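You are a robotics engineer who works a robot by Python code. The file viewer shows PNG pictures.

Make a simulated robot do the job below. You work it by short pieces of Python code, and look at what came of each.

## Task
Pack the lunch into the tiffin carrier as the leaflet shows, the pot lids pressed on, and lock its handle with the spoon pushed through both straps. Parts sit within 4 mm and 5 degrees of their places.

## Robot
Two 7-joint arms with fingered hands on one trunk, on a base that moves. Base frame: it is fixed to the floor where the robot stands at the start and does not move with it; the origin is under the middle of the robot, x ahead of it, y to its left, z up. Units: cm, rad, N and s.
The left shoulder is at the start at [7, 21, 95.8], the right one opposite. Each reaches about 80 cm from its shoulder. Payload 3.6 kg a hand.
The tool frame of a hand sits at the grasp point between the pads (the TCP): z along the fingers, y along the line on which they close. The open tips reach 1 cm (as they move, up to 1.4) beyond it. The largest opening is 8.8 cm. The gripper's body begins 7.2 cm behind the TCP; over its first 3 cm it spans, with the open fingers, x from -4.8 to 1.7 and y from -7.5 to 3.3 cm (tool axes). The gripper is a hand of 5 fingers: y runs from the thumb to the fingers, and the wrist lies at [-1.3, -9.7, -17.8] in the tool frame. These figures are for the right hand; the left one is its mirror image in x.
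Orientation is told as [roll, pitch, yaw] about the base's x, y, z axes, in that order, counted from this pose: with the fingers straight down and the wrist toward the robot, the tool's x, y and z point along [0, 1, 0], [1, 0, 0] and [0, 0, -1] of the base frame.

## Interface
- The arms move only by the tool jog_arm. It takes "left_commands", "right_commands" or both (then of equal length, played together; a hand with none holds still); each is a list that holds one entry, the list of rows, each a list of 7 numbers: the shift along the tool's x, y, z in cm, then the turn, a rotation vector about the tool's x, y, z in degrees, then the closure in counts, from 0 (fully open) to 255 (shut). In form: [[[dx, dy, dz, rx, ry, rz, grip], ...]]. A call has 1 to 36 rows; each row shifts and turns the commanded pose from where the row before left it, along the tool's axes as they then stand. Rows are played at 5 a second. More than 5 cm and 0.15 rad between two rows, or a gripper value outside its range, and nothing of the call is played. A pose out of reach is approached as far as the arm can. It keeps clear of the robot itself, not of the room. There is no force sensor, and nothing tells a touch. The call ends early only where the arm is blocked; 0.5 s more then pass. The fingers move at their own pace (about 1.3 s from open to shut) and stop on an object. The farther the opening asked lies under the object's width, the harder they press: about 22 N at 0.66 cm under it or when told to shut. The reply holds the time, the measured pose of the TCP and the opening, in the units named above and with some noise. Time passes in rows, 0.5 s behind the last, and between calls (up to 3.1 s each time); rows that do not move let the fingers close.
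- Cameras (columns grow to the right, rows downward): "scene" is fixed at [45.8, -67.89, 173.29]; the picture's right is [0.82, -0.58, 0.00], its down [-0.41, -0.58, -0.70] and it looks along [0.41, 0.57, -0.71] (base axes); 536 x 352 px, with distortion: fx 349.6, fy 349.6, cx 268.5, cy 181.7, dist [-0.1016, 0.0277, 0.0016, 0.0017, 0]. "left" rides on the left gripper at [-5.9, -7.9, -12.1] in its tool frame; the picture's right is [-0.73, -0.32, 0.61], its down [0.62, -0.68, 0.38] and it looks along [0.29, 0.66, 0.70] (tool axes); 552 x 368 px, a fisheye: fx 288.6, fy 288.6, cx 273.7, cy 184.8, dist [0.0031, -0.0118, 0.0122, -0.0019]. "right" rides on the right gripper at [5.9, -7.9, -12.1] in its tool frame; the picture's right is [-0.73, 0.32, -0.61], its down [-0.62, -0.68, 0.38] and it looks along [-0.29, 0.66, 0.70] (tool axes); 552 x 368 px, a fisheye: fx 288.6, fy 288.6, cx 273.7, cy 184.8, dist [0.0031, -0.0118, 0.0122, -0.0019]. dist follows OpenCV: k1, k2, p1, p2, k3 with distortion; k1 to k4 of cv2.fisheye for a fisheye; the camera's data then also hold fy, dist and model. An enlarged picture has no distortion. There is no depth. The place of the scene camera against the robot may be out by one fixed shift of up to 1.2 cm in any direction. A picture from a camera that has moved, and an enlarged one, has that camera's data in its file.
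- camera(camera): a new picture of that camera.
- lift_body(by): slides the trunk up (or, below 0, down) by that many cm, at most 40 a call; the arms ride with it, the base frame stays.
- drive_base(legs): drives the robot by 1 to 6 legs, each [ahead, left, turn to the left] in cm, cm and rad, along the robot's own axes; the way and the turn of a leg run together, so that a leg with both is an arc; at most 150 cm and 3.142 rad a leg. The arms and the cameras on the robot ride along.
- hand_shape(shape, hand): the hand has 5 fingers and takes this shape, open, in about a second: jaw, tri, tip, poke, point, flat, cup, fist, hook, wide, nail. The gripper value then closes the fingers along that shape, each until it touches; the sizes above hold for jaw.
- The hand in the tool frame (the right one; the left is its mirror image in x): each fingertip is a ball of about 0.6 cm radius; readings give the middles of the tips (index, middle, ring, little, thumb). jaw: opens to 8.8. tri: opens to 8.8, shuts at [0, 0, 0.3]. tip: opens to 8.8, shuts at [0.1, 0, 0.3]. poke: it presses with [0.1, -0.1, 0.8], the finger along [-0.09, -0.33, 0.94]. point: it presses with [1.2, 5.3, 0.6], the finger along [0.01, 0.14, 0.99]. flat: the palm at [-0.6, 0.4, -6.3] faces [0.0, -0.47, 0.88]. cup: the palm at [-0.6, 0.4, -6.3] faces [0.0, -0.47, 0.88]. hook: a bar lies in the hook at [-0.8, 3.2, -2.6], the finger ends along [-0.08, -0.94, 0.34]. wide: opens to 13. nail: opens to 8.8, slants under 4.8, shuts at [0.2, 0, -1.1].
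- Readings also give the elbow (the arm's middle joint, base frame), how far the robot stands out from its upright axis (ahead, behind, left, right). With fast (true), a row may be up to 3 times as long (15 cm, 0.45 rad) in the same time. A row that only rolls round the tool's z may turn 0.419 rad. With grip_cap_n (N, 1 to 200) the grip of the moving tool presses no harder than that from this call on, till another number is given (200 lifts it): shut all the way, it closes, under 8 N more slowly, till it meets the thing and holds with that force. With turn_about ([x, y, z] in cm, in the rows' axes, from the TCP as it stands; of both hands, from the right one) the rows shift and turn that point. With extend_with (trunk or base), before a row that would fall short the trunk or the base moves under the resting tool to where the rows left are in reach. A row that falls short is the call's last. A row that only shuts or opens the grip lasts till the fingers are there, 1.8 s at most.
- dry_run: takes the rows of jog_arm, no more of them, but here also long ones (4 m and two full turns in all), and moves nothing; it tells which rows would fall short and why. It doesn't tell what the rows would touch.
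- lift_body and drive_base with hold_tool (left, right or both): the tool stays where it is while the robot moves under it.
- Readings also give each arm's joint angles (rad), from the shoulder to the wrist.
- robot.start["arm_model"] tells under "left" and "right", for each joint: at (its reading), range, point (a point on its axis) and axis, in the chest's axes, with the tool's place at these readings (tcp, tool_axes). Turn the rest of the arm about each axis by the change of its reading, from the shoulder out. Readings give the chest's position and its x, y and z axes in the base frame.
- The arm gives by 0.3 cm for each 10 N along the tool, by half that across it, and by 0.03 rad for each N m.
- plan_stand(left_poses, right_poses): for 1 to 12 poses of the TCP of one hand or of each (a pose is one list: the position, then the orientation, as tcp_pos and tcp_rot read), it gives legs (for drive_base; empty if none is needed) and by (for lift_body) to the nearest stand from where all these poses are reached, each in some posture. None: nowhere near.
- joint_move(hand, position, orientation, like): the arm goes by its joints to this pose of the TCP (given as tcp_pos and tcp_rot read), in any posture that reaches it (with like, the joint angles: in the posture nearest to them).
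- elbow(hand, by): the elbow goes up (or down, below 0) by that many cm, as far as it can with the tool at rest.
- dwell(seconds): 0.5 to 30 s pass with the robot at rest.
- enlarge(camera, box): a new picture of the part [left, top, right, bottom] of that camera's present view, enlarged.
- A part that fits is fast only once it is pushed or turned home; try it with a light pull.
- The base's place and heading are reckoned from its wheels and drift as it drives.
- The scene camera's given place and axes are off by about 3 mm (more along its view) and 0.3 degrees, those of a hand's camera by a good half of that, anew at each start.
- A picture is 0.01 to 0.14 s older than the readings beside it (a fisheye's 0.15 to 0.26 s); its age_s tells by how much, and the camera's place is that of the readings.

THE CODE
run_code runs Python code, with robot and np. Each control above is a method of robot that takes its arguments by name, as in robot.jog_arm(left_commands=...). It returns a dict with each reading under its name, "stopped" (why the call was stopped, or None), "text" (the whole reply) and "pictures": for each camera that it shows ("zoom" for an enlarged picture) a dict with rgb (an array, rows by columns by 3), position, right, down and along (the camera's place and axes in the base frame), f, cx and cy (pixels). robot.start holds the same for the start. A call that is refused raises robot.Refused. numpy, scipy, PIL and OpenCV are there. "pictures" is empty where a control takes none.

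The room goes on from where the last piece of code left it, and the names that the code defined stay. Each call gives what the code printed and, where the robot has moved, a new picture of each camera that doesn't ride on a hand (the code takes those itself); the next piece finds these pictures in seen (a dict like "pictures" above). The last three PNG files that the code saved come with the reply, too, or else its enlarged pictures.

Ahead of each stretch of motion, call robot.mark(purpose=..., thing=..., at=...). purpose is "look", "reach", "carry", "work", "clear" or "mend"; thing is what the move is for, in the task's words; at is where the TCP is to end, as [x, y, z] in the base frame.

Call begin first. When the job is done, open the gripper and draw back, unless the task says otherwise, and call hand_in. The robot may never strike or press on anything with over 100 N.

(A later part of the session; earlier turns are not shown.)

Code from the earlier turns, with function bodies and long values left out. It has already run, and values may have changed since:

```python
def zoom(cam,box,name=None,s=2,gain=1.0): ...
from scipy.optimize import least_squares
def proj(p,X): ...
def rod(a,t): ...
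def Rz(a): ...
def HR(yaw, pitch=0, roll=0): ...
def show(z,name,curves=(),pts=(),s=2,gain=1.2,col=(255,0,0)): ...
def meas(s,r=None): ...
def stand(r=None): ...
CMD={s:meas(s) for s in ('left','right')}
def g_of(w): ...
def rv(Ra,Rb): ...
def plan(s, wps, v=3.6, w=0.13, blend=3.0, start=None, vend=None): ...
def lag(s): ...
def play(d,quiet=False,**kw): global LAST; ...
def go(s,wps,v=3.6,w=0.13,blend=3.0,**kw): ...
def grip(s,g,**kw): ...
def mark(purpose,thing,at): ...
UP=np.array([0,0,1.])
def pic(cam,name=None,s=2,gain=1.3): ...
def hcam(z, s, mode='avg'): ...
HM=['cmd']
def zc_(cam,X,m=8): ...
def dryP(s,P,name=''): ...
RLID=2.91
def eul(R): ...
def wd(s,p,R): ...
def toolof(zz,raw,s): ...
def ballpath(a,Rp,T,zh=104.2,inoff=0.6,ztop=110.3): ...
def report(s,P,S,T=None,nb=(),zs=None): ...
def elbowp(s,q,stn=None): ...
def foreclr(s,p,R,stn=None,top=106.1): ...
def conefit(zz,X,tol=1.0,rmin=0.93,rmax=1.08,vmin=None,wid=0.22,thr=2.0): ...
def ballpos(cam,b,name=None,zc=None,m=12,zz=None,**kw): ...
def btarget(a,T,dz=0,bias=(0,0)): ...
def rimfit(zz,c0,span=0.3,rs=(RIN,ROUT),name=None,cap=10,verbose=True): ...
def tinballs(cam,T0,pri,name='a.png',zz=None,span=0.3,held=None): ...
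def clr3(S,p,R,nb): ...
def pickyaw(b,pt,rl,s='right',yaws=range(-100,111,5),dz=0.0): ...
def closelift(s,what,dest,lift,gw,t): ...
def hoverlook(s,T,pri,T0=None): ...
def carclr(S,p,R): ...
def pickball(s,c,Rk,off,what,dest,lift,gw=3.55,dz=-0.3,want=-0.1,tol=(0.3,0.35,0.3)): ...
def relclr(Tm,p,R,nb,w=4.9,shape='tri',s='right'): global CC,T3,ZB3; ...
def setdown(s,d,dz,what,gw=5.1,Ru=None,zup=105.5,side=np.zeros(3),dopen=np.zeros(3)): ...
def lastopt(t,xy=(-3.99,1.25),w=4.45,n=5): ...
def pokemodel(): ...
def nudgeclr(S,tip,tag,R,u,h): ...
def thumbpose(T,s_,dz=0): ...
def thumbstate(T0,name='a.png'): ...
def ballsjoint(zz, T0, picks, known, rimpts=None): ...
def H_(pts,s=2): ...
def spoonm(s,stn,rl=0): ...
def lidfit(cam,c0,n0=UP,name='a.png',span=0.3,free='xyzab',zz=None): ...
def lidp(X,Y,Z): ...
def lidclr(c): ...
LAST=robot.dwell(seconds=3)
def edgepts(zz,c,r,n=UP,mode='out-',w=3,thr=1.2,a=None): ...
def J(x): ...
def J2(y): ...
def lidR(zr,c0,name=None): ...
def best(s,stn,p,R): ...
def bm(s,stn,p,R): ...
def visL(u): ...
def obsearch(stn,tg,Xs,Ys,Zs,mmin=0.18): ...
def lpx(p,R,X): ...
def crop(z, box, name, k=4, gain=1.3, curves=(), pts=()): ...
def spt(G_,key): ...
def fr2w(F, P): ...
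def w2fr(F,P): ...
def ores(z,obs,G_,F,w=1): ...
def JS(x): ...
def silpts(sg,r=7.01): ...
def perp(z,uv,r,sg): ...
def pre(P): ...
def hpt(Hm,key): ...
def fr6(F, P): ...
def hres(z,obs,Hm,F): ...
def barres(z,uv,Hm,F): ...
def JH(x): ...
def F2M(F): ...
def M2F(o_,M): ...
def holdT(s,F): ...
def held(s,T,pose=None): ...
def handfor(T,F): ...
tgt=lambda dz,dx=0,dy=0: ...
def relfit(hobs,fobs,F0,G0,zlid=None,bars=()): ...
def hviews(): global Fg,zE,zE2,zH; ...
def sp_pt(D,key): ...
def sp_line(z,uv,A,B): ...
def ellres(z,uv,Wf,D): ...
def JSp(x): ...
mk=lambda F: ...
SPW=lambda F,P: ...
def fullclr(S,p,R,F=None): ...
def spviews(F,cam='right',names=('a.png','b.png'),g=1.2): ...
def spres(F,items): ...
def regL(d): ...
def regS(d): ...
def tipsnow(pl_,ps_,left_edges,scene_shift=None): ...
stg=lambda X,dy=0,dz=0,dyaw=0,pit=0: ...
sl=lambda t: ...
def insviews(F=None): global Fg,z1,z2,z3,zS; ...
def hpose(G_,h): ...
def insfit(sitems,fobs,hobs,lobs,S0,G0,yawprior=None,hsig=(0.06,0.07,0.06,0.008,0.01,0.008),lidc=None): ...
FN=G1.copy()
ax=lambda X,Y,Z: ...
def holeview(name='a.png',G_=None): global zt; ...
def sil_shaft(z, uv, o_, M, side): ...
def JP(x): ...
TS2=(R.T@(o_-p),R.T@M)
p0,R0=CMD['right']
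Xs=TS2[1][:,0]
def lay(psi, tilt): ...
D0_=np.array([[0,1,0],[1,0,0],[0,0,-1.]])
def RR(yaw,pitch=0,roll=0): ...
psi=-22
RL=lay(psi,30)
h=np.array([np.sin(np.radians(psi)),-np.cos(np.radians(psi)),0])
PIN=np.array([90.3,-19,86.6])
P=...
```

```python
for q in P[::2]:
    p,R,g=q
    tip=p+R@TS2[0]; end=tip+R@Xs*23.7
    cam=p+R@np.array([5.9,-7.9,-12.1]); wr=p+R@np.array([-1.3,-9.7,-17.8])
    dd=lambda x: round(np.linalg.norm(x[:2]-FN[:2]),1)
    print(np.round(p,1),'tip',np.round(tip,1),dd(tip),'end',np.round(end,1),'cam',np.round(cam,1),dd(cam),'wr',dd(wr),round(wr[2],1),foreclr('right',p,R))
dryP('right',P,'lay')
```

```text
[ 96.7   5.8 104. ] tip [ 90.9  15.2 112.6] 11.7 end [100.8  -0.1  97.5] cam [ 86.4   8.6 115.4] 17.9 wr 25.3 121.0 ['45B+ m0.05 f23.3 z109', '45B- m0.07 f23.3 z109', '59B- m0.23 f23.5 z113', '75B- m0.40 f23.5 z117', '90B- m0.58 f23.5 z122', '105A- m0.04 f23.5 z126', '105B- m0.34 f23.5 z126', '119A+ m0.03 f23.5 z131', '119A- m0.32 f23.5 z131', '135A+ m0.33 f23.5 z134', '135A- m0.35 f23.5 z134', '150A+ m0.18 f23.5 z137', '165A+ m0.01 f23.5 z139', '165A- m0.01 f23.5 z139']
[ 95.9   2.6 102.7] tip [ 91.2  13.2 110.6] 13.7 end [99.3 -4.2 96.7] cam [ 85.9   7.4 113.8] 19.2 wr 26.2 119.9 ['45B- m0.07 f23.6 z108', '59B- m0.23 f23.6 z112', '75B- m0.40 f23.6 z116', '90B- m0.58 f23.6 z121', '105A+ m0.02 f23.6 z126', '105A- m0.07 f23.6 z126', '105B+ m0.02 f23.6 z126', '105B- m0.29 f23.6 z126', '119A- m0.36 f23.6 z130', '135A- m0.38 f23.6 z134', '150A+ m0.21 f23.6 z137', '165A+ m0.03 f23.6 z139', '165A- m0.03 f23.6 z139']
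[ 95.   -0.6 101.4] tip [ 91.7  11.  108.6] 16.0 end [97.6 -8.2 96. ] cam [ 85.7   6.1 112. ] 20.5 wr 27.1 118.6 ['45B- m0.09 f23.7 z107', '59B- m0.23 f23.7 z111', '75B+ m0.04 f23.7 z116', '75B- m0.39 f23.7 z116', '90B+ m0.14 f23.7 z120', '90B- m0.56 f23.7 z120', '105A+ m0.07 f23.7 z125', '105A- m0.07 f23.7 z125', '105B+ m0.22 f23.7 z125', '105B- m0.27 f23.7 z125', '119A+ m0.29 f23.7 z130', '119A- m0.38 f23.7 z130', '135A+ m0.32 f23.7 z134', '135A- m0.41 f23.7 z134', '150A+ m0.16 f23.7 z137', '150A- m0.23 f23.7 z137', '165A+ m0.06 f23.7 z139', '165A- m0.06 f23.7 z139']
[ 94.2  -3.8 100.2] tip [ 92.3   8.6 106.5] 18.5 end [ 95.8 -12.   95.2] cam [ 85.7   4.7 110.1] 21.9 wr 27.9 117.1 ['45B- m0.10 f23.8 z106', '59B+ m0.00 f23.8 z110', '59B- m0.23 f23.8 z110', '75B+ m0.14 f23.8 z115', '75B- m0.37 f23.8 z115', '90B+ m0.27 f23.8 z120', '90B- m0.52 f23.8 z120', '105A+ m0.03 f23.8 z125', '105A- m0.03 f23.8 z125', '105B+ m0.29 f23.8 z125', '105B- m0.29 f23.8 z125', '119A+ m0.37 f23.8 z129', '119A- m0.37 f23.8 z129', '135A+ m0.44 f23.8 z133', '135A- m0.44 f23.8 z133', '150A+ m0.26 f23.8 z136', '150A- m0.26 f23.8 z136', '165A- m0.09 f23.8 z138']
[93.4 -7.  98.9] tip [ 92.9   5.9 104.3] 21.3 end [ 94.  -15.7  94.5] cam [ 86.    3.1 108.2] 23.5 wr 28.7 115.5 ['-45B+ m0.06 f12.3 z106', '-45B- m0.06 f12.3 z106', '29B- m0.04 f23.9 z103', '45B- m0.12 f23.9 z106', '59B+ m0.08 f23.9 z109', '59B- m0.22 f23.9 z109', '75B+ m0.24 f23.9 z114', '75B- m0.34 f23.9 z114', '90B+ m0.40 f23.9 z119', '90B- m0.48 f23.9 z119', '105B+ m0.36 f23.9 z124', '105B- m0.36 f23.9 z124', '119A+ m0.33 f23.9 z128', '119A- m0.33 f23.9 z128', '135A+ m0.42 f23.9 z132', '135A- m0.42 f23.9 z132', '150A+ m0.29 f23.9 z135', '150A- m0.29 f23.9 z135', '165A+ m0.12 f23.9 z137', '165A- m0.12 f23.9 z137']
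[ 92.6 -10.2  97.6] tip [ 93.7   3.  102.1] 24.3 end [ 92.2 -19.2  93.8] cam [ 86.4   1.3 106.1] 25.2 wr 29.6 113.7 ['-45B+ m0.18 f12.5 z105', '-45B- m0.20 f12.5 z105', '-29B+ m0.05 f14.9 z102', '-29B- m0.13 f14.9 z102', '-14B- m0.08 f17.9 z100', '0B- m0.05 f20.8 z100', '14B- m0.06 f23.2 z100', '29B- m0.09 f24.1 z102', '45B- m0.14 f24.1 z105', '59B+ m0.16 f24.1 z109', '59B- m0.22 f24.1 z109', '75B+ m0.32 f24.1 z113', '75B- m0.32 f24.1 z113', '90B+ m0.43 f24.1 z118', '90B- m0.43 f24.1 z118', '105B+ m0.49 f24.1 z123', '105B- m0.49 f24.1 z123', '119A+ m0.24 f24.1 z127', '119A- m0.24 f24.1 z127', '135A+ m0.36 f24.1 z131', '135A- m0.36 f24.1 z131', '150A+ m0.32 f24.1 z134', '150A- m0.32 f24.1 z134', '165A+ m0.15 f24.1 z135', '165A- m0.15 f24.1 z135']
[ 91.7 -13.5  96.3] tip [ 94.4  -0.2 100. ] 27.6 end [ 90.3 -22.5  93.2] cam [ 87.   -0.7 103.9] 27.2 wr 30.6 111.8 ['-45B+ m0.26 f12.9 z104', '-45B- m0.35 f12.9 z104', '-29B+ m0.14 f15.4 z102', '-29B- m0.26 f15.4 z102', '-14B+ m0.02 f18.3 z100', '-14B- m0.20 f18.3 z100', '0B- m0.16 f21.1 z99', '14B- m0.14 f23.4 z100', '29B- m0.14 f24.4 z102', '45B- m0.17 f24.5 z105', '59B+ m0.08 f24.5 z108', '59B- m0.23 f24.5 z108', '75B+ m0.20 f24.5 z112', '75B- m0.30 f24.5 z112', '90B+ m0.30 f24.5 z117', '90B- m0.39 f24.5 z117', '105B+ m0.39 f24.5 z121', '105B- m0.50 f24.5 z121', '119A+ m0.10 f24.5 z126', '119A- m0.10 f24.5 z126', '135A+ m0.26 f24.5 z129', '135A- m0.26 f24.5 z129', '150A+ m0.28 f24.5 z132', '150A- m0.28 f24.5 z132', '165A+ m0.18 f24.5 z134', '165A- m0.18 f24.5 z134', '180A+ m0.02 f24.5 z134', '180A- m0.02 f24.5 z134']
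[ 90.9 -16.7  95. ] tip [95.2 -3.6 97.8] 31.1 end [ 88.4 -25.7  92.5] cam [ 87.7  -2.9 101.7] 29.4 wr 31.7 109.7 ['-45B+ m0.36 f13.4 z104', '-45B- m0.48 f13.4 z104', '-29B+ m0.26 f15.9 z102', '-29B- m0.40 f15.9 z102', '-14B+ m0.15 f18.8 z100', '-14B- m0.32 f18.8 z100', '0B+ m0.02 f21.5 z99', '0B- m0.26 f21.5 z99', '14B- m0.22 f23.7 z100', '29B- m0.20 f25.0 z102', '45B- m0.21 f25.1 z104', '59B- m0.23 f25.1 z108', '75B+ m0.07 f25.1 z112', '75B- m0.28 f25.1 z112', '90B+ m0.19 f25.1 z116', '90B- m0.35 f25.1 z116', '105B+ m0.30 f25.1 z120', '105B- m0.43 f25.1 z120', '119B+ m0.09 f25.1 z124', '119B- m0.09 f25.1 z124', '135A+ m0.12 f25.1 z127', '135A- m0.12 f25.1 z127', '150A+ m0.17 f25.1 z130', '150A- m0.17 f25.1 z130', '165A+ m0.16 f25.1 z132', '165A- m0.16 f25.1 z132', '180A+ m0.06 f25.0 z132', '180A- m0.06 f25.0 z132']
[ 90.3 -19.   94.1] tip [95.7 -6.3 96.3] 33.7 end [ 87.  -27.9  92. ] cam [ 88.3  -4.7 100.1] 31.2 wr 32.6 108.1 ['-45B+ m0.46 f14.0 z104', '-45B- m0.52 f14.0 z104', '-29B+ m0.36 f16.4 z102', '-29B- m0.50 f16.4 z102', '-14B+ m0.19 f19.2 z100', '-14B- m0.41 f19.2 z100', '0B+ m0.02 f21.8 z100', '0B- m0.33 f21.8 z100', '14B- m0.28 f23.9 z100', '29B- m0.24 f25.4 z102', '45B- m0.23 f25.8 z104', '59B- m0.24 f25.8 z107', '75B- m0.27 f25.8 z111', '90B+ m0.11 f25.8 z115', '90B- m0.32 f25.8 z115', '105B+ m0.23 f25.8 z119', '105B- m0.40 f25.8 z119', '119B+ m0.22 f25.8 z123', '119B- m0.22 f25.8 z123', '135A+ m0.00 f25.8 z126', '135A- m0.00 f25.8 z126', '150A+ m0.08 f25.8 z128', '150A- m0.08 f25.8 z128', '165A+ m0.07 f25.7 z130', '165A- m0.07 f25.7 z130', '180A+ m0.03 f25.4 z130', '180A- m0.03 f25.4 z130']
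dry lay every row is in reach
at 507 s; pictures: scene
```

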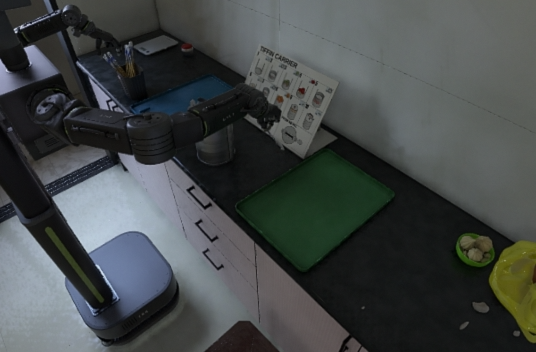

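```python
mark('mend','spoon',PIN)
play({'right':P})
print(meas('right'), LAST['right_grip_width'], LAST['right_fingertips'])
zr=pic('right','b.png')
F=None
z1=zoom('scene',[230,150,350,250],'a.png',gain=1.5)
```

```text
t 511.1 stopped None chest [34.41, 42.28, 121.8]
  right [90.11, -19.26, 94.1] [-29.6, -10.5, -31.6] w 0.05 q [1.66, 1.3, -2.16, 1.32, 0.6, -0.96, 1.14] elb [56.96, -5.46, 121.46]
  lag [-0.19 -0.26  0.  ] [ 1.13  7.49 20.89]
(array([ 90.11, -19.26,  94.1 ]), array([[ 0.188,  0.981, -0.044],
       [ 0.835, -0.183, -0.519],
       [-0.517,  0.061, -0.854]])) 0.05 [[0.81, 0.5, 0.38], [-0.77, 0.23, 0.13], [-2.05, -0.4, -5.46], [-3.06, -0.5, -5.93], [-0.12, -0.68, 0.14]]
at 511 s; pictures: scene, b.png, a.png
```

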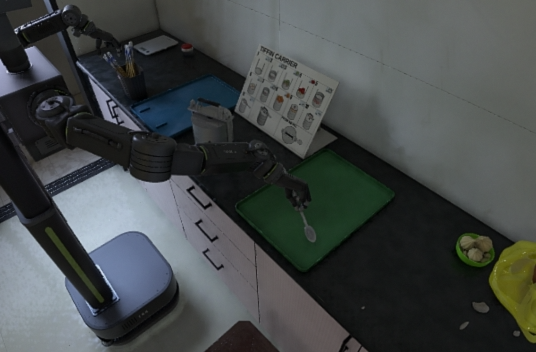

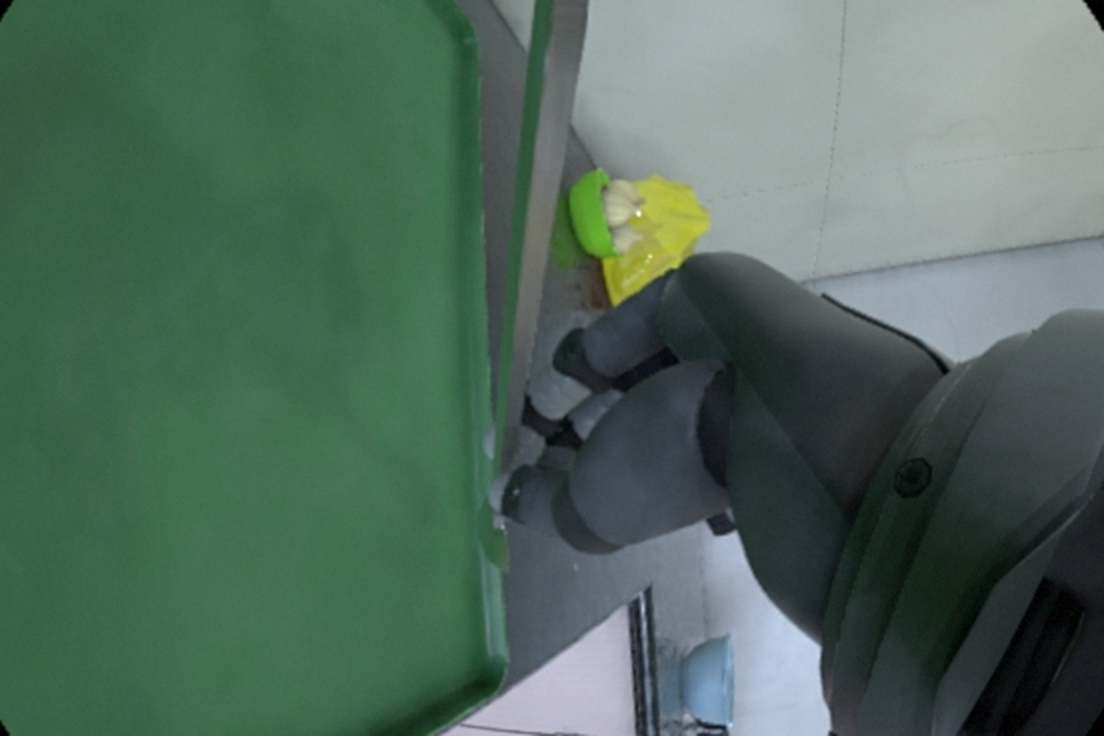

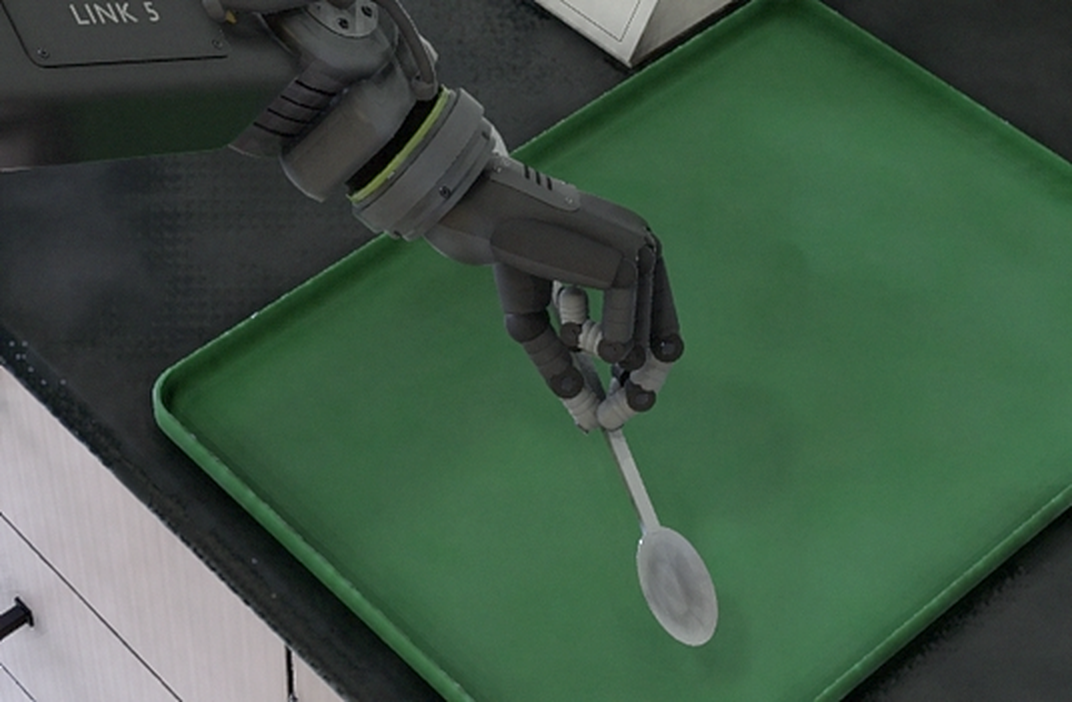

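```python
import types
RINS=R0.copy(); R0=D0_.copy()
mine={'p0','Xs','h','psi','RL','Rm','PIN','dd','cam','wr','tip','end','F','RR','lay','D0_','R0','z1','z2','z3','zs','zr','zl','P','p','R','g','q','n','f','d','pin','tilt'}
def gl(code):
    s=set()
    import dis
    for i in dis.get_instructions(code):
        if i.opname=='LOAD_GLOBAL': s.add(i.argval)
    for c in code.co_consts:
        if isinstance(c,types.CodeType): s|=gl(c)
    return s
USED={}
for k_,v_ in list(globals().items()):
    if isinstance(v_,types.FunctionType) and v_.__globals__ is globals():
        for nm in gl(v_.__code__): USED.setdefault(nm,[]).append(k_)
print({k_:USED[k_] for k_ in mine if k_ in USED})
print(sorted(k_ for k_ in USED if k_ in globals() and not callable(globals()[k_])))
print(lag('right'), np.round(HR(20),3))
```

```text
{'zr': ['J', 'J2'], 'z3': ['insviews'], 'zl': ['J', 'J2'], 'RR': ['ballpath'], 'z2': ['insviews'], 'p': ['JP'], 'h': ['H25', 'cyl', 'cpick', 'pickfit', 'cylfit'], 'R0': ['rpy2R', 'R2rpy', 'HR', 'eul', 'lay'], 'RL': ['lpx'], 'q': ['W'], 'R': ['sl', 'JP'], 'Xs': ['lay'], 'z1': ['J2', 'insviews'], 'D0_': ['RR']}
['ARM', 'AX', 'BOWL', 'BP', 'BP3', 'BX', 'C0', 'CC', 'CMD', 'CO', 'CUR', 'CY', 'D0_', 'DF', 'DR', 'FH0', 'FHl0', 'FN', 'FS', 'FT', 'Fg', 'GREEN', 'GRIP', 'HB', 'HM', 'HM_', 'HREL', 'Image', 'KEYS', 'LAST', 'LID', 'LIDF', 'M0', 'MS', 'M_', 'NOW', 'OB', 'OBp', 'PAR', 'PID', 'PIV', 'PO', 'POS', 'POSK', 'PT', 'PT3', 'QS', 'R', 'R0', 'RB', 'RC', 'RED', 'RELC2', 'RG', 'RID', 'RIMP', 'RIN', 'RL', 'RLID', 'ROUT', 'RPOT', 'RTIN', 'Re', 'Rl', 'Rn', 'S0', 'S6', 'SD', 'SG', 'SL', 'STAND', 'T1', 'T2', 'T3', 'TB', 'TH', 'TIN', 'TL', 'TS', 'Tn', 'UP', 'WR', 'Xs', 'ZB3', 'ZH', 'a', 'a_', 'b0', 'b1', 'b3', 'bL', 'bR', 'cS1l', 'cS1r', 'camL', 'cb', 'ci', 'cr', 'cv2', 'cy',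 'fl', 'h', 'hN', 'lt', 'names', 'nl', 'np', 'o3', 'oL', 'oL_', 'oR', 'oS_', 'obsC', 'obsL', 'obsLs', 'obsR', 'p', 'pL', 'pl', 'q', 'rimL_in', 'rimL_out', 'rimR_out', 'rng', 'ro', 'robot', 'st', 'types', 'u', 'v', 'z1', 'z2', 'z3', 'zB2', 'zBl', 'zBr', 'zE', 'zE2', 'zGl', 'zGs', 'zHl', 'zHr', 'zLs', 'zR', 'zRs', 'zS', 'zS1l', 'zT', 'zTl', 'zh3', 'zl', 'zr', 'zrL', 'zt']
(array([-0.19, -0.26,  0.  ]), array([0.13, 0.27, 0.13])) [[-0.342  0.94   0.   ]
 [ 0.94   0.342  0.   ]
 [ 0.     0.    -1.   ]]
at 511 s; pictures: none, as the robot has not moved
```

```python
RLAY=RL.copy()
print('insfit uses', gl(insfit.__code__)); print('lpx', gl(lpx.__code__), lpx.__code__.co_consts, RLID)
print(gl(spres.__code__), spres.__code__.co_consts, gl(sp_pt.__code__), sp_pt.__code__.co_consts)
zS_,zSc=zc_('scene',[[90,-19,94],[86,-29,92],[97,-6,96]],m=10)
zRa=zoom('right',[200,0,360,160],'b.png',gain=1.5)
zRb=zoom('right',[205,200,295,290],'c.png',gain=1.7)
show(zS_,'a.png',gain=1.5)
```

```text
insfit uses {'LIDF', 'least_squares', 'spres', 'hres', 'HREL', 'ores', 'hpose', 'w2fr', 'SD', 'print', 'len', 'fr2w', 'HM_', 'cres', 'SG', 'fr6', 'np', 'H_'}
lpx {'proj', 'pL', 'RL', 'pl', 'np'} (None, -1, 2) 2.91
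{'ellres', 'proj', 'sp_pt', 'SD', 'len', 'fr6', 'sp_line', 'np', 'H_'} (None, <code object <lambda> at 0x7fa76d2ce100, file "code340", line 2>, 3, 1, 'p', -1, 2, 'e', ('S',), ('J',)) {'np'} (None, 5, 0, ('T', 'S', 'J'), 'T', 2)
at 511 s; pictures: b.png, c.png, a.png
```

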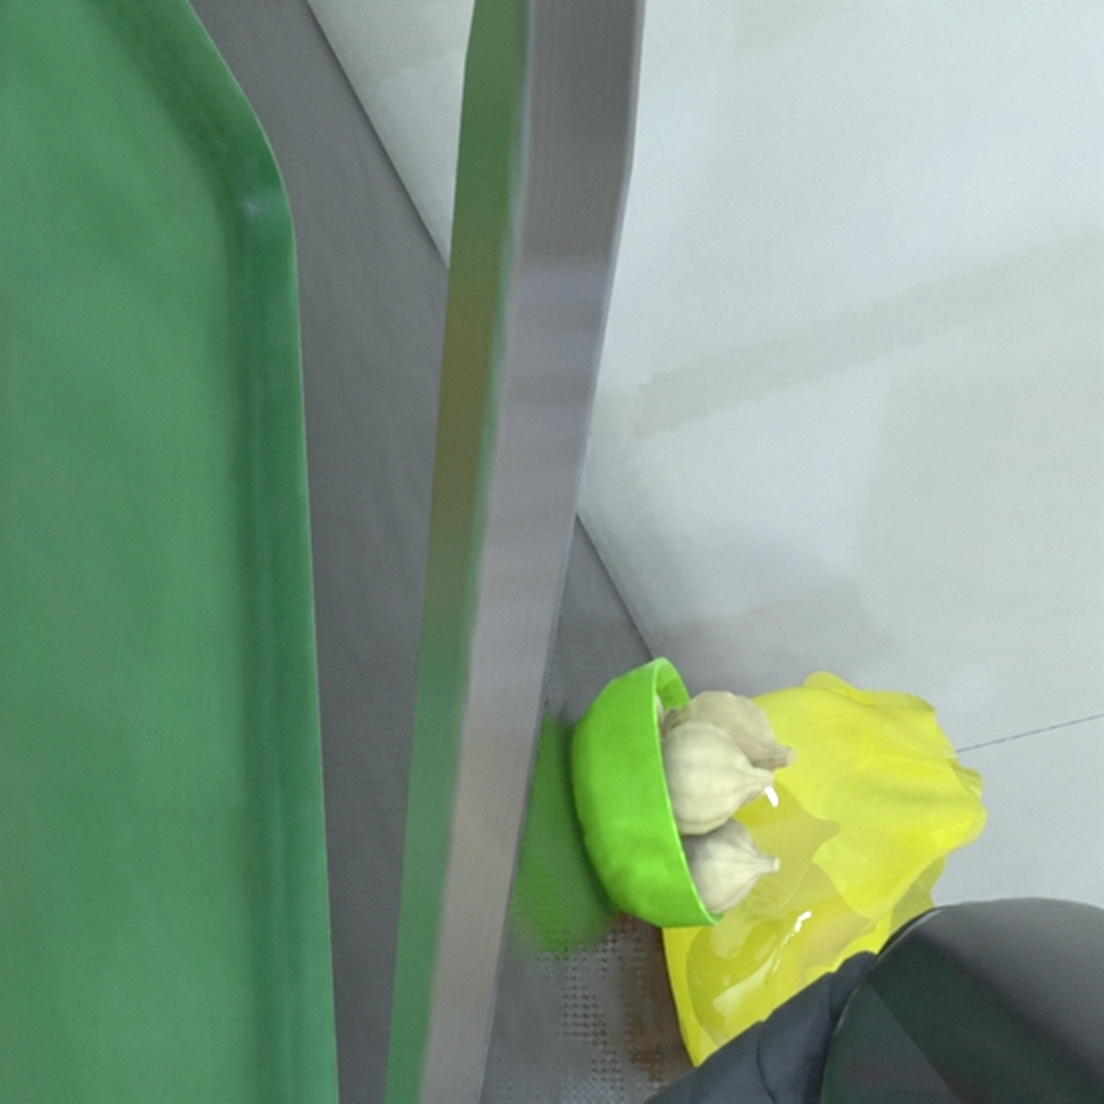

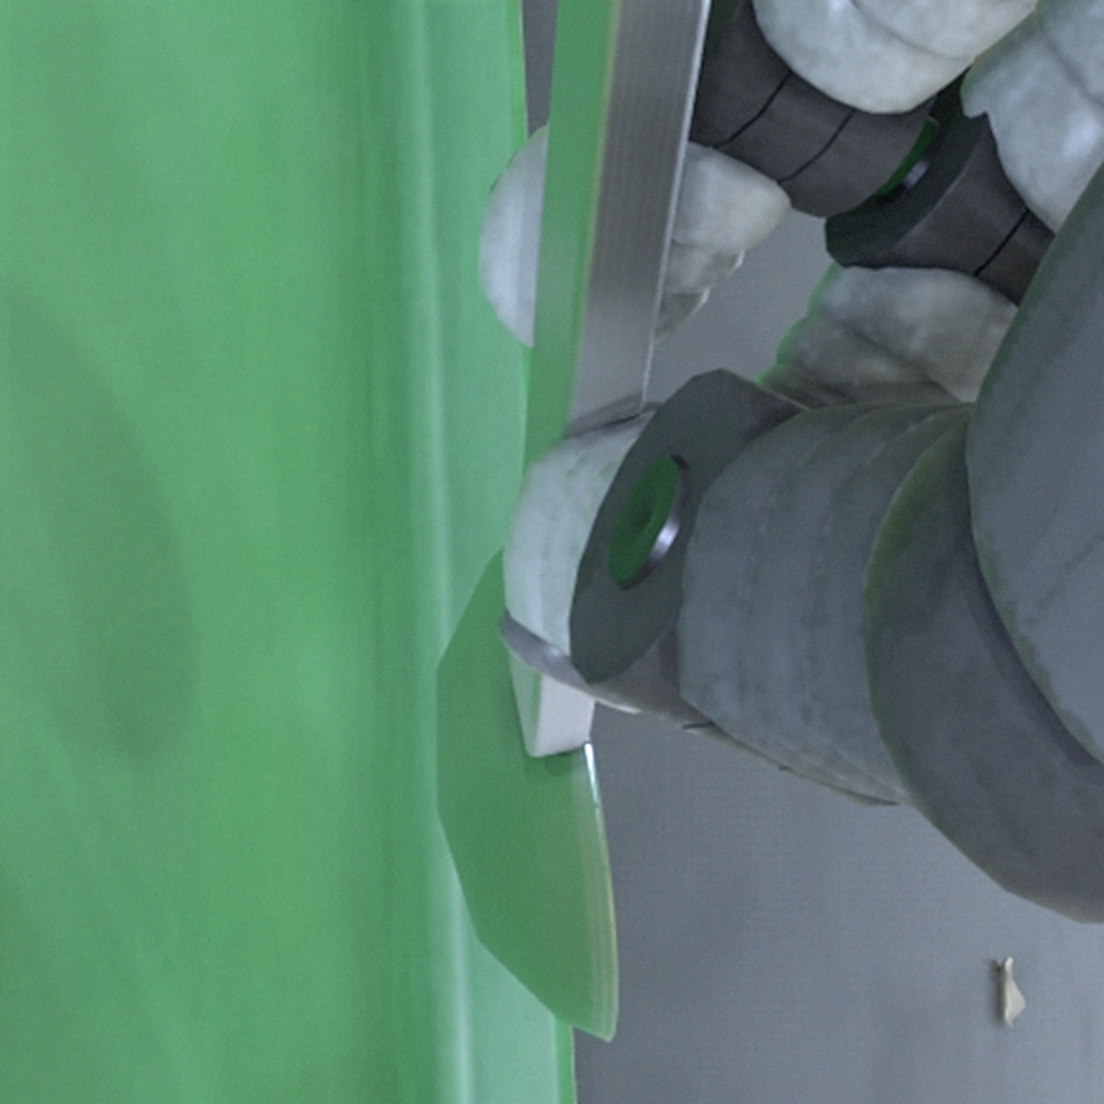

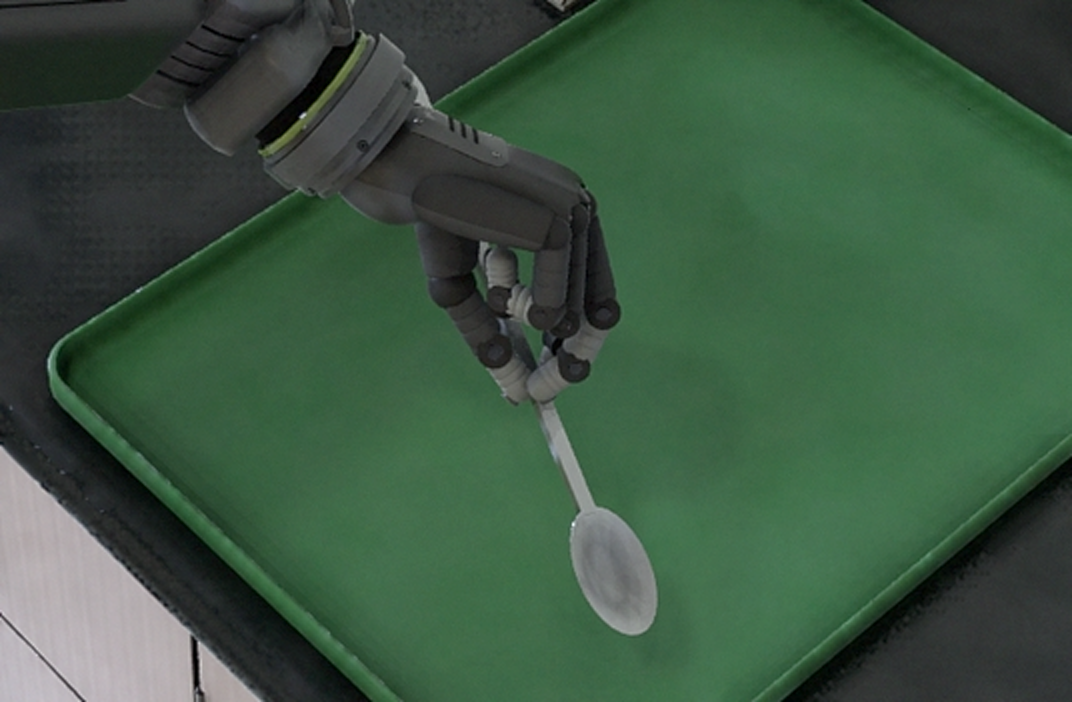

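```python
from scipy.spatial.transform import Rotation as Rot_
def sM(x):  # x: tip xyz, psi, pitch(+ = bowl down), roll(+ = front edge up)
    psi_,pi_,ro_=x[3:6]
    B=np.array([[np.sin(psi_),np.cos(psi_),0],[-np.cos(psi_),np.sin(psi_),0],[0,0,1]])
    return B@rod(np.array([0,1.,0]),pi_)@rod(np.array([1.,0,0]),-ro_)
def sW(x,Pl): return x[:3]+np.atleast_2d(Pl)@sM(x).T
def polyd(uv,poly):
    A_=poly[:-1];B_=poly[1:];d_=B_-A_
    out=[]
    for u_ in uv:
        t_=np.clip(((u_-A_)*d_).sum(1)/np.maximum((d_*d_).sum(1),1e-12),0,1)
        c_=A_+t_[:,None]*d_; e_=u_-c_; n_=np.hypot(*e_.T); i_=n_.argmin()
        out.append(np.sign(d_[i_,0]*e_[i_,1]-d_[i_,1]*e_[i_,0])*n_[i_])
    return np.array(out)
WW,TT,SJ=0.355,0.33,18.57
EDG={'ft':(-WW,0),'fb':(-WW,-TT),'bt':(WW,0),'bb':(WW,-TT)}
th_=np.linspace(0,2*np.pi,121)
RIMB=np.c_[21.13+2.56*np.cos(th_),1.70*np.sin(th_),0*th_+0.03]
def sres(x,items):
    r_=[]
    for z_,kind,key,uv,wt in items:
        uv=H_(uv); uv=np.atleast_2d(uv)
        if kind=='e':
            ss=np.linspace(0,19,20); y_,zz=EDG[key]
            pl_=proj(z_,sW(x,np.c_[ss,0*ss+y_,0*ss+zz])); r_+=list(wt*polyd(uv,pl_))
        elif kind=='p':
            r_+=list(wt*(proj(z_,sW(x,key)).ravel()-uv.ravel()))
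        elif kind=='b':
            r_+=list(wt*polyd(uv,proj(z_,sW(x,RIMB))))
    return np.array(r_)
ca,cb2=hcam(zRa,'right',HM[0]),hcam(zRb,'right',HM[0])
it=[(ca,'e','bb',[(466,60),(447,300),(420,640),(387,1100)],0.3),(ca,'e','fb',[(525,130),(498,400),(468,700),(428,1100)],0.3),(ca,'e','ft',[(632,170),(596,400),(548,700),(483,1100)],0.3),
(ca,'p',[0.67,WW,-TT],[(466,60)],0.05),(ca,'p',[0.67,-WW,0],[(632,170)],0.05),
(cb2,'p',[SJ,-WW,-TT],[(535,755)],0.15),(cb2,'p',[SJ,-WW,0],[(588,742)],0.15),(cb2,'e','bb',[(556,5),(530,380)],0.2),(cb2,'e','ft',[(710,5),(646,400)],0.2),
(zSc,'b',None,[(633,634),(650,625),(657,598),(650,560),(632,527),(612,511),(595,507),(576,517),(571,540),(577,575),(592,605),(612,627)],0.5),(zSc,'p',[SJ,0,0],[(588,507)],0.5),(zSc,'p',[13.5,0,0],[(548,415)],0.0)]
x0=np.array([96,-7,97,np.radians(-22),0.2,0.3])
s_=least_squares(sres,x0,args=(it,),loss='soft_l1'); xs=s_.x
print(xs[:3],np.degrees(xs[3:]),np.round(s_.fun,1))
print('end',sW(xs,[23.7,0,0]),'bowl c',sW(xs,[21.13,0,-0.85]))
pm,Rm_=meas('right')
print('tcp in spoon',(pm+Rm_@[0.3,0,0.3]-xs[:3])@sM(xs))
```

```text
[93.349 -7.702 99.716] [-13.71   27.26   18.607] [ 0.1  0.2  0.3 -0.   1.2  0.7  0.2 -0.5 -0.6 -0.8 -0.8 -0.7 -0.1  0.9 -0.3  1.   0.2  0.3  0.1  0.2  0.4  0.1 -0.2 -0.2  0.3  0.4  0.4  0.4  0.4 -0.3 -0.8
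 -0.   0.2  0.3  0.3  0.5  0.2 -0.5 -0.  -0. ]
end [[ 88.356 -28.169  88.861]] bowl c [[ 88.721 -25.527  89.322]]
tcp in spoon [13.345 -0.32   0.005]
at 511 s; pictures: none, as the robot has not moved
```

```python
mark('mend','spoon',[90.7,-17.2,87.1])
go('right',[(np.array([90.5,-18.0,90.9]),RLAY,255),(np.array([90.75,-17.1,87.15]),RLAY,255)],v=0.8,w=0.05,blend=1.0)
print(LAST['right_fingertips'])
zS_,zSc=zc_('scene',[[90,-19,88],[86,-29,86],[97,-4,86]],m=10)
show(zS_,'a.png',gain=1.5)
zr=pic('right','b.png')
```

```text
t 513.5 stopped None chest [34.42, 42.3, 121.8]
  right [90.78, -17.34, 87.19] [-29.6, -10.6, -31.6] w 0.06 q [1.46, 1.16, -2.16, 1.21, 0.55, -0.9, 1.35] elb [60.7, -3.28, 118.74]
  lag [ 0.03 -0.24  0.04] [0.06 0.25 0.06]
[[0.81, 0.5, 0.38], [-0.76, 0.08, 0.11], [-2.05, -0.4, -5.46], [-3.06, -0.5, -5.93], [0.08, -0.7, 0.23]]
at 513 s; pictures: scene, a.png, b.png
```

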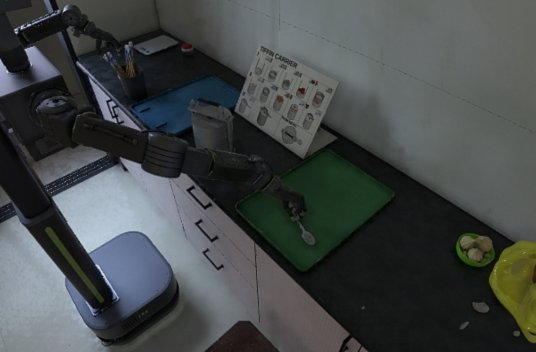

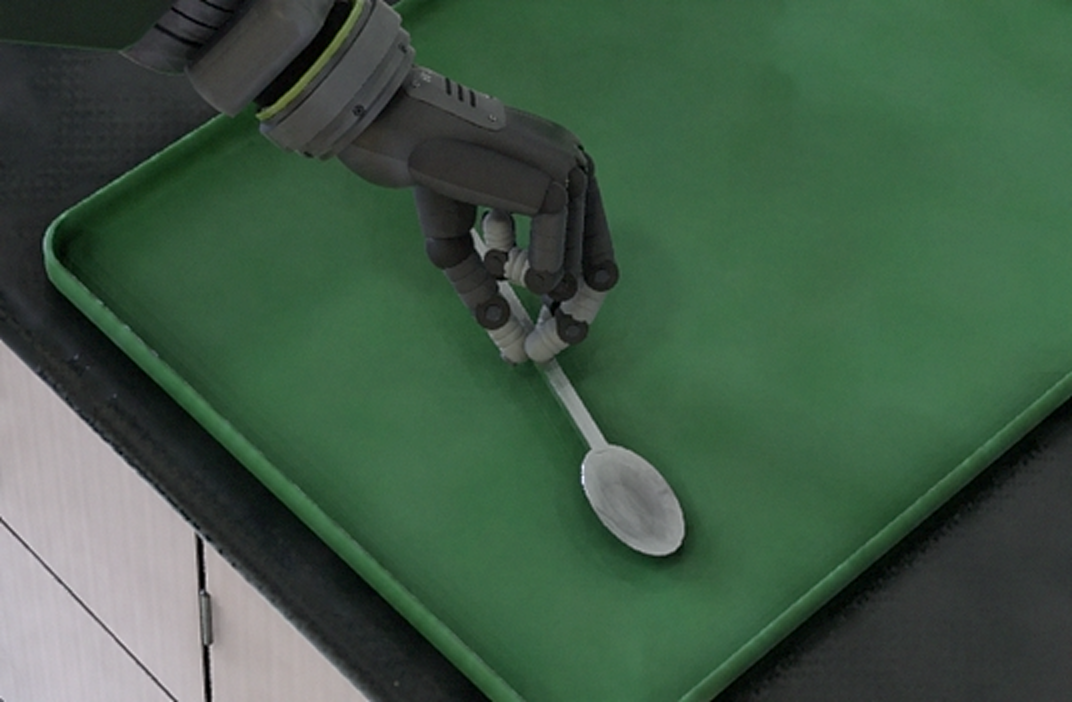

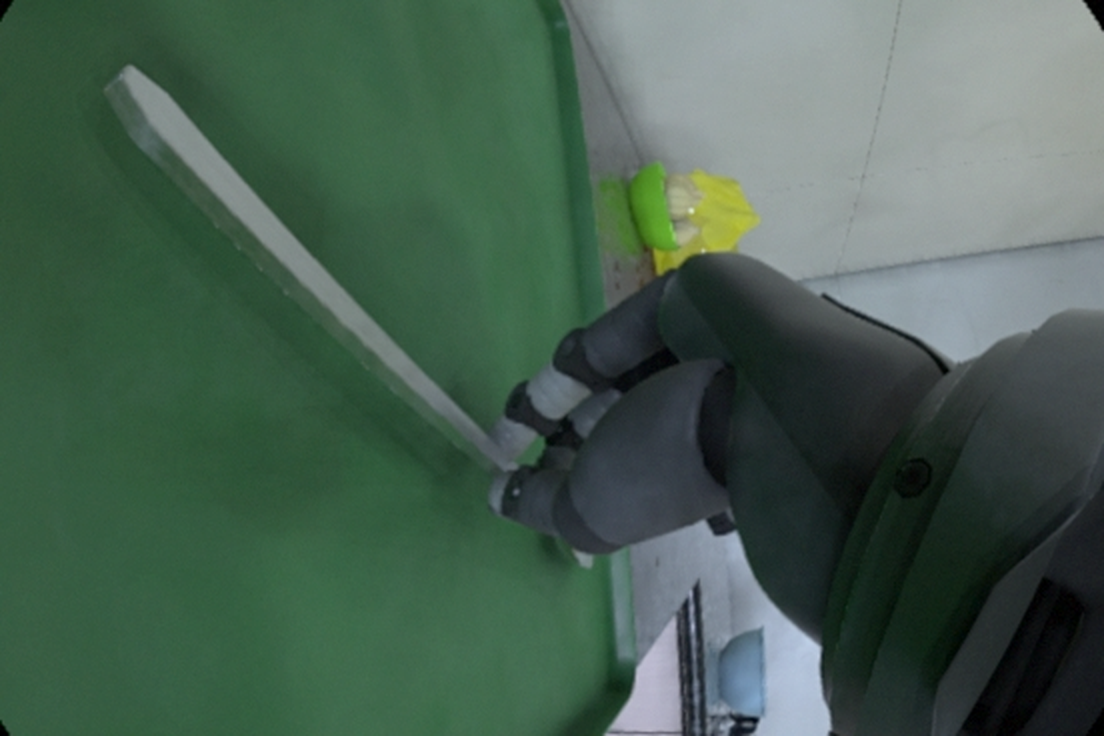

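```python
mark('mend','spoon',CMD['right'][0])
grip('right',g_of(3.2))
print(LAST['right_fingertips'],LAST['right_grip_width'])
zS_,zSc=zc_('scene',[[90,-19,88],[87,-29,86],[93,-4,86]],m=6)
show(zS_,'a.png',gain=1.5)
zRa=zoom('right',[10,10,190,190],'b.png',gain=1.6)
zRb=zoom('right',[190,180,320,310],'c.png',gain=1.6)
```

```text
t 515.3 stopped None chest [34.41, 42.3, 121.8]
  right [90.77, -17.32, 87.15] [-29.6, -10.6, -31.6] w 3.18 q [1.46, 1.16, -2.16, 1.21, 0.55, -0.9, 1.35] elb [60.7, -3.28, 118.74]
  lag [ 0.02 -0.22  0.  ] [0.06 0.25 0.11]
[[0.71, 2.25, 0.42], [-0.71, 2.16, 0.31], [-2.1, -0.59, -4.67], [-3.08, -0.64, -5.31], [0.04, -2.21, 0.26]] 3.18
at 515 s; pictures: scene, a.png, b.png, c.png
```

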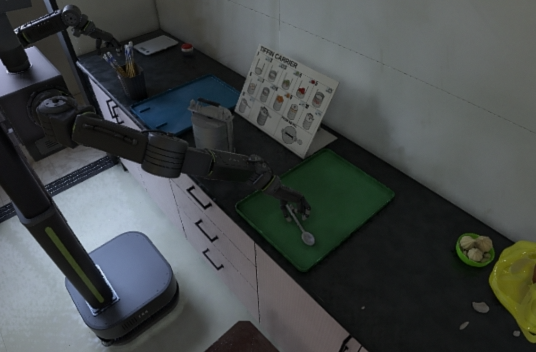

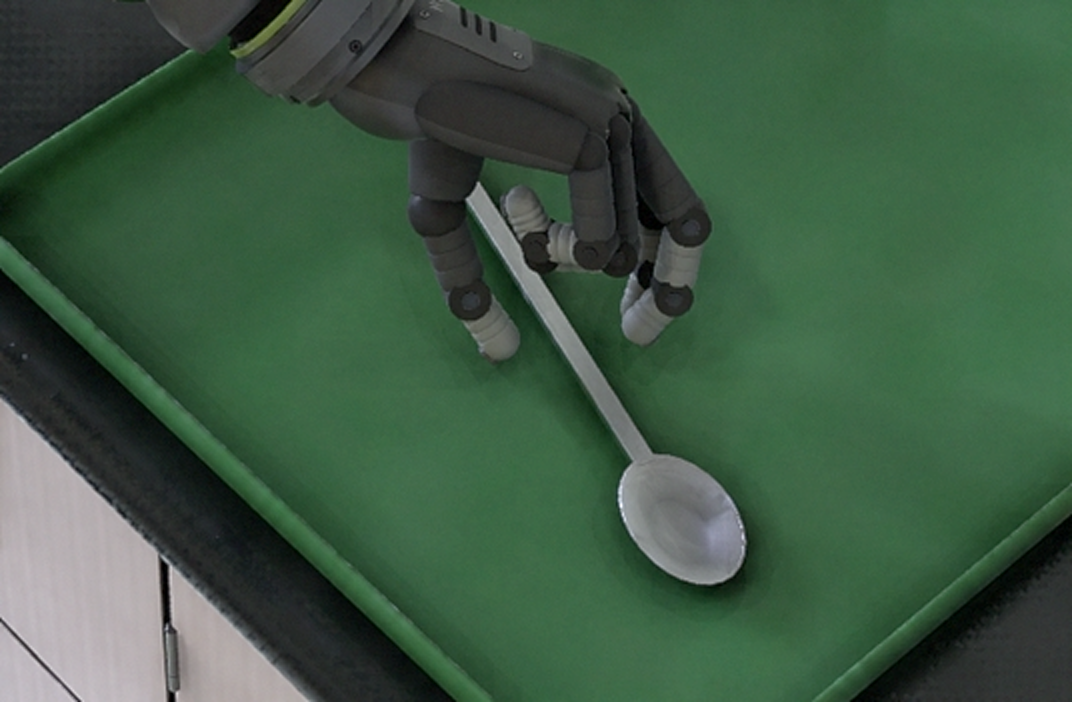

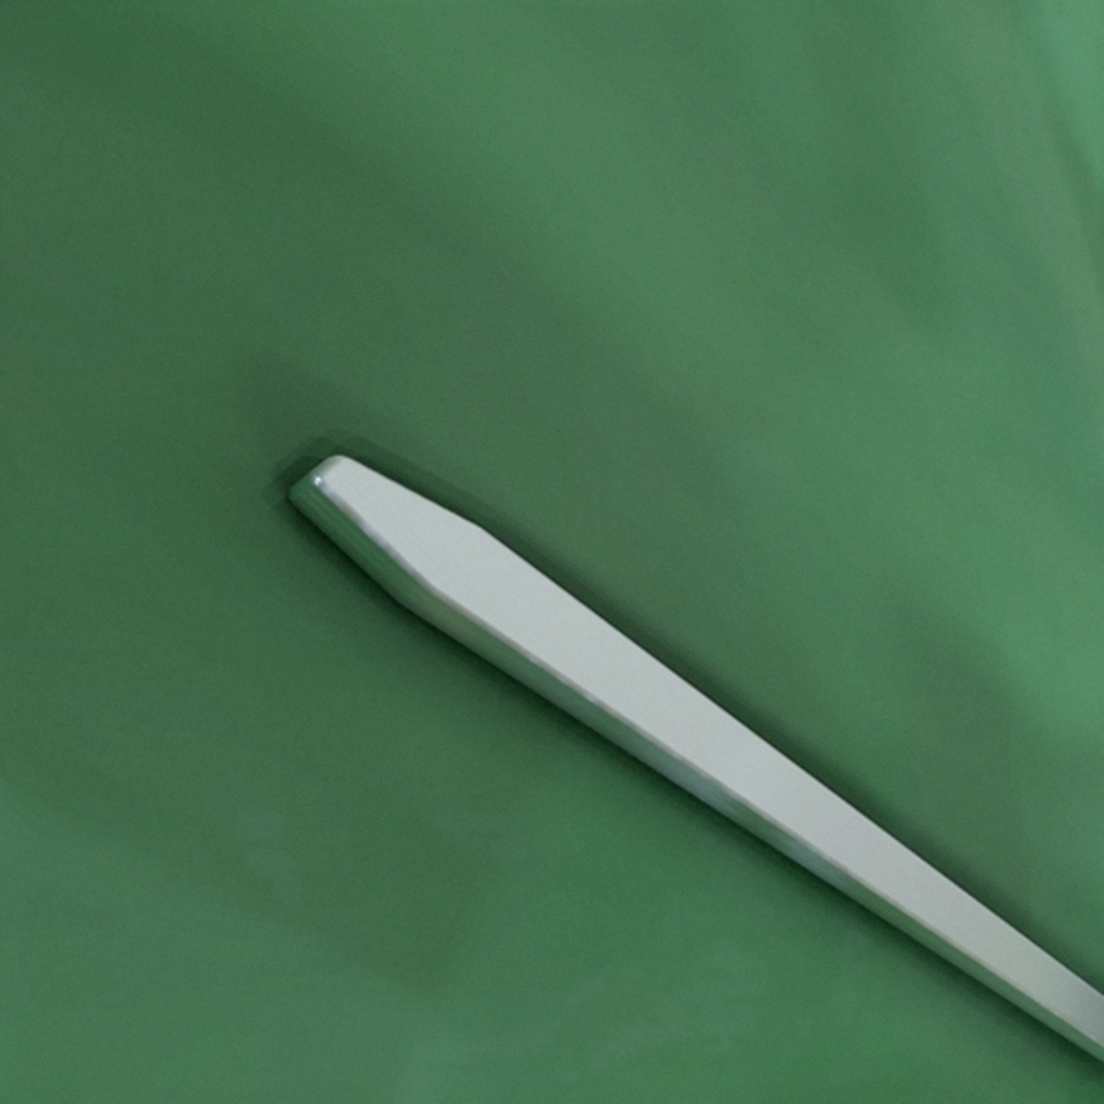

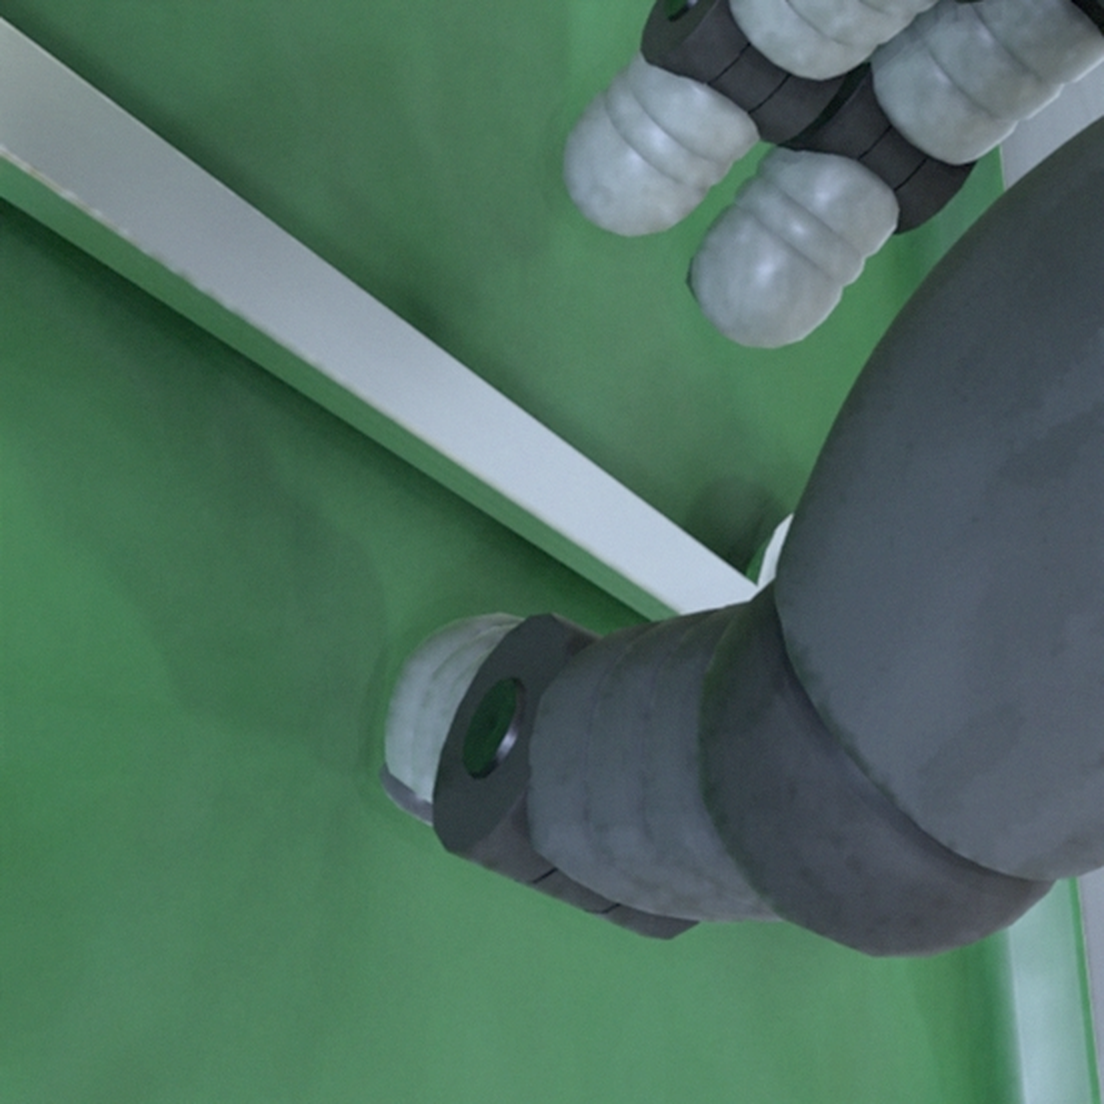

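```python
# spoon dims: tip w, taper, w, th, shaft, bowl centre, a, b
DS=np.array([0.253,0.668,0.711,0.328,18.571,21.131,2.56,1.703])
def skey(D,key):
    e,s=key[:2],key[2]
    sg=-1 if e[0]=='f' else 1; zz=0 if e[1]=='t' else -D[3]
    return {'T':[0,sg*D[0]/2,zz],'S':[D[1],sg*D[2]/2,zz],'J':[D[4],sg*D[2]/2,zz]}[s]
def srim(D): return np.c_[D[5]+D[6]*np.cos(th_),D[7]*np.sin(th_),0*th_+0.03]
def sres(x,items,D=None):
    D=DS if D is None else D
    r_=[]
    for z_,kind,key,uv,wt in items:
        uv=np.atleast_2d(H_(uv))
        if kind=='e':
            A_,B_=np.array(skey(D,key+'S')),np.array(skey(D,key+'J'))
            pl_=proj(z_,sW(x,A_+np.linspace(-0.05,1.05,12)[:,None]*(B_-A_))); r_+=list(wt*polyd(uv,pl_))
        elif kind=='p':
            r_+=list(wt*(proj(z_,sW(x,skey(D,key) if isinstance(key,str) else key)).ravel()-uv.ravel()))
        elif kind=='b':
            r_+=list(wt*polyd(uv,proj(z_,sW(x,srim(D)))))
    return np.array(r_)
def sout(x,D=None):
    D=DS if D is None else D
    top=[skey(D,k_) for k_ in('ftJ','ftS','ftT','btT','btS','btJ')]; bot=[skey(D,k_) for k_ in('fbJ','fbS','fbT','ftT')]
    return [sW(x,np.array(top)),sW(x,np.array(bot)),sW(x,srim(D))]
ca,cb2=hcam(zRa,'right',HM[0]),hcam(zRb,'right',HM[0])
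itA=[(ca,'p','btT',[(345,456)],0.5),(ca,'p','ftT',[(318,482)],0.5),(ca,'p','fbT',[(289,494)],0.5),(ca,'p','btS',[(481,527)],0.4),(ca,'p','ftS',[(437,592)],0.4),(ca,'p','fbS',[(402,604)],0.4),
(ca,'e','bt',[(700,692),(900,843),(1100,994)],0.7),(ca,'e','ft',[(700,770),(900,905),(1100,1040)],0.5),(ca,'e','fb',[(700,797),(900,927),(1100,1058)],0.5),
(cb2,'e','bt',[(3,18),(400,318)],0.7),(cb2,'p','btJ',[(757,586)],0.5),(cb2,'e','ft',[(3,152),(400,424),(678,613)],0.5),(cb2,'e','fb',[(3,200),(400,455),(652,620)],0.5)]
itAs=[(zSc,'b',None,[(712,585),(737,572),(746,545),(738,510),(715,478),(685,459),(660,454),(628,468),(618,497),(628,532),(652,563),(685,581)],0.3),(zSc,'e','bt',[(481,183),(560,306),(652,452)],0.3)]
s_=least_squares(sres,np.array([92,-4,86,np.radians(-8),-0.03,0]),args=(itA+itAs,),loss='soft_l1'); xs=s_.x
print(xs[:3],np.degrees(xs[3:]),np.round(s_.fun,1))
s2=least_squares(lambda y:np.r_[sres(y[:6],itA+itAs,y[6:]),(y[6:]-DS)/np.array([.1,.3,.05,.05,.2,.2,.05,.05])],np.r_[xs,DS],loss='soft_l1')
print(s2.x[:3],np.degrees(s2.x[3:6]),s2.x[6:],np.round(s2.fun,1))
print(sW(s2.x[:6],[[17.1,0,-0.165],[0,0,-0.33],[21.13,0,-0.85]]))
```

```text
[93.778 -4.1   85.989] [-12.415  -0.914   2.149] [-0.5  0.   0.3 -1.1  0.8  0.8  0.7  0.3 -1.2 -0.5  0.3  0.3  0.2  0.2  0.2 -0.4 -0.5 -0.7 -0.4 -0.5 -0.4  0.   0.1 -0.7 -0.2 -0.2  0.4  0.5  0.5 -0.4 -0.3
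  1.4  1.4  0.9  0.5  0.1 -0.4 -1.  -1.5 -0.5  0.2  0.8  1.1 -0.1 -0.2 -0.1]
[93.723 -4.084 86.067] [-12.201  -0.614   0.591] [ 0.273  0.661  0.69   0.331 18.636 21.402  2.561  1.712] [-0.1 -0.3 -0.1 -0.7  0.5  1.   0.7  0.3 -1.3 -0.5  0.3  0.1  0.2  0.2  0.2 -0.4 -0.5 -0.7 -0.3 -0.4 -0.3 -0.1 -0.1 -0.4  0.2 -0.2  0.4  0.5  0.7 -0.2 -0.1
  0.2  0.2  0.1  0.1  0.2  0.  -0.2 -0.3  0.   0.2  0.3  0.1 -0.2 -0.2 -0.1  0.2 -0.  -0.4  0.1  0.3  1.4  0.   0.2]
[[ 90.107 -20.798  86.085]
 [ 93.719  -4.087  85.737]
 [ 89.247 -24.743  85.444]]
at 515 s; pictures: none, as the robot has not moved
```

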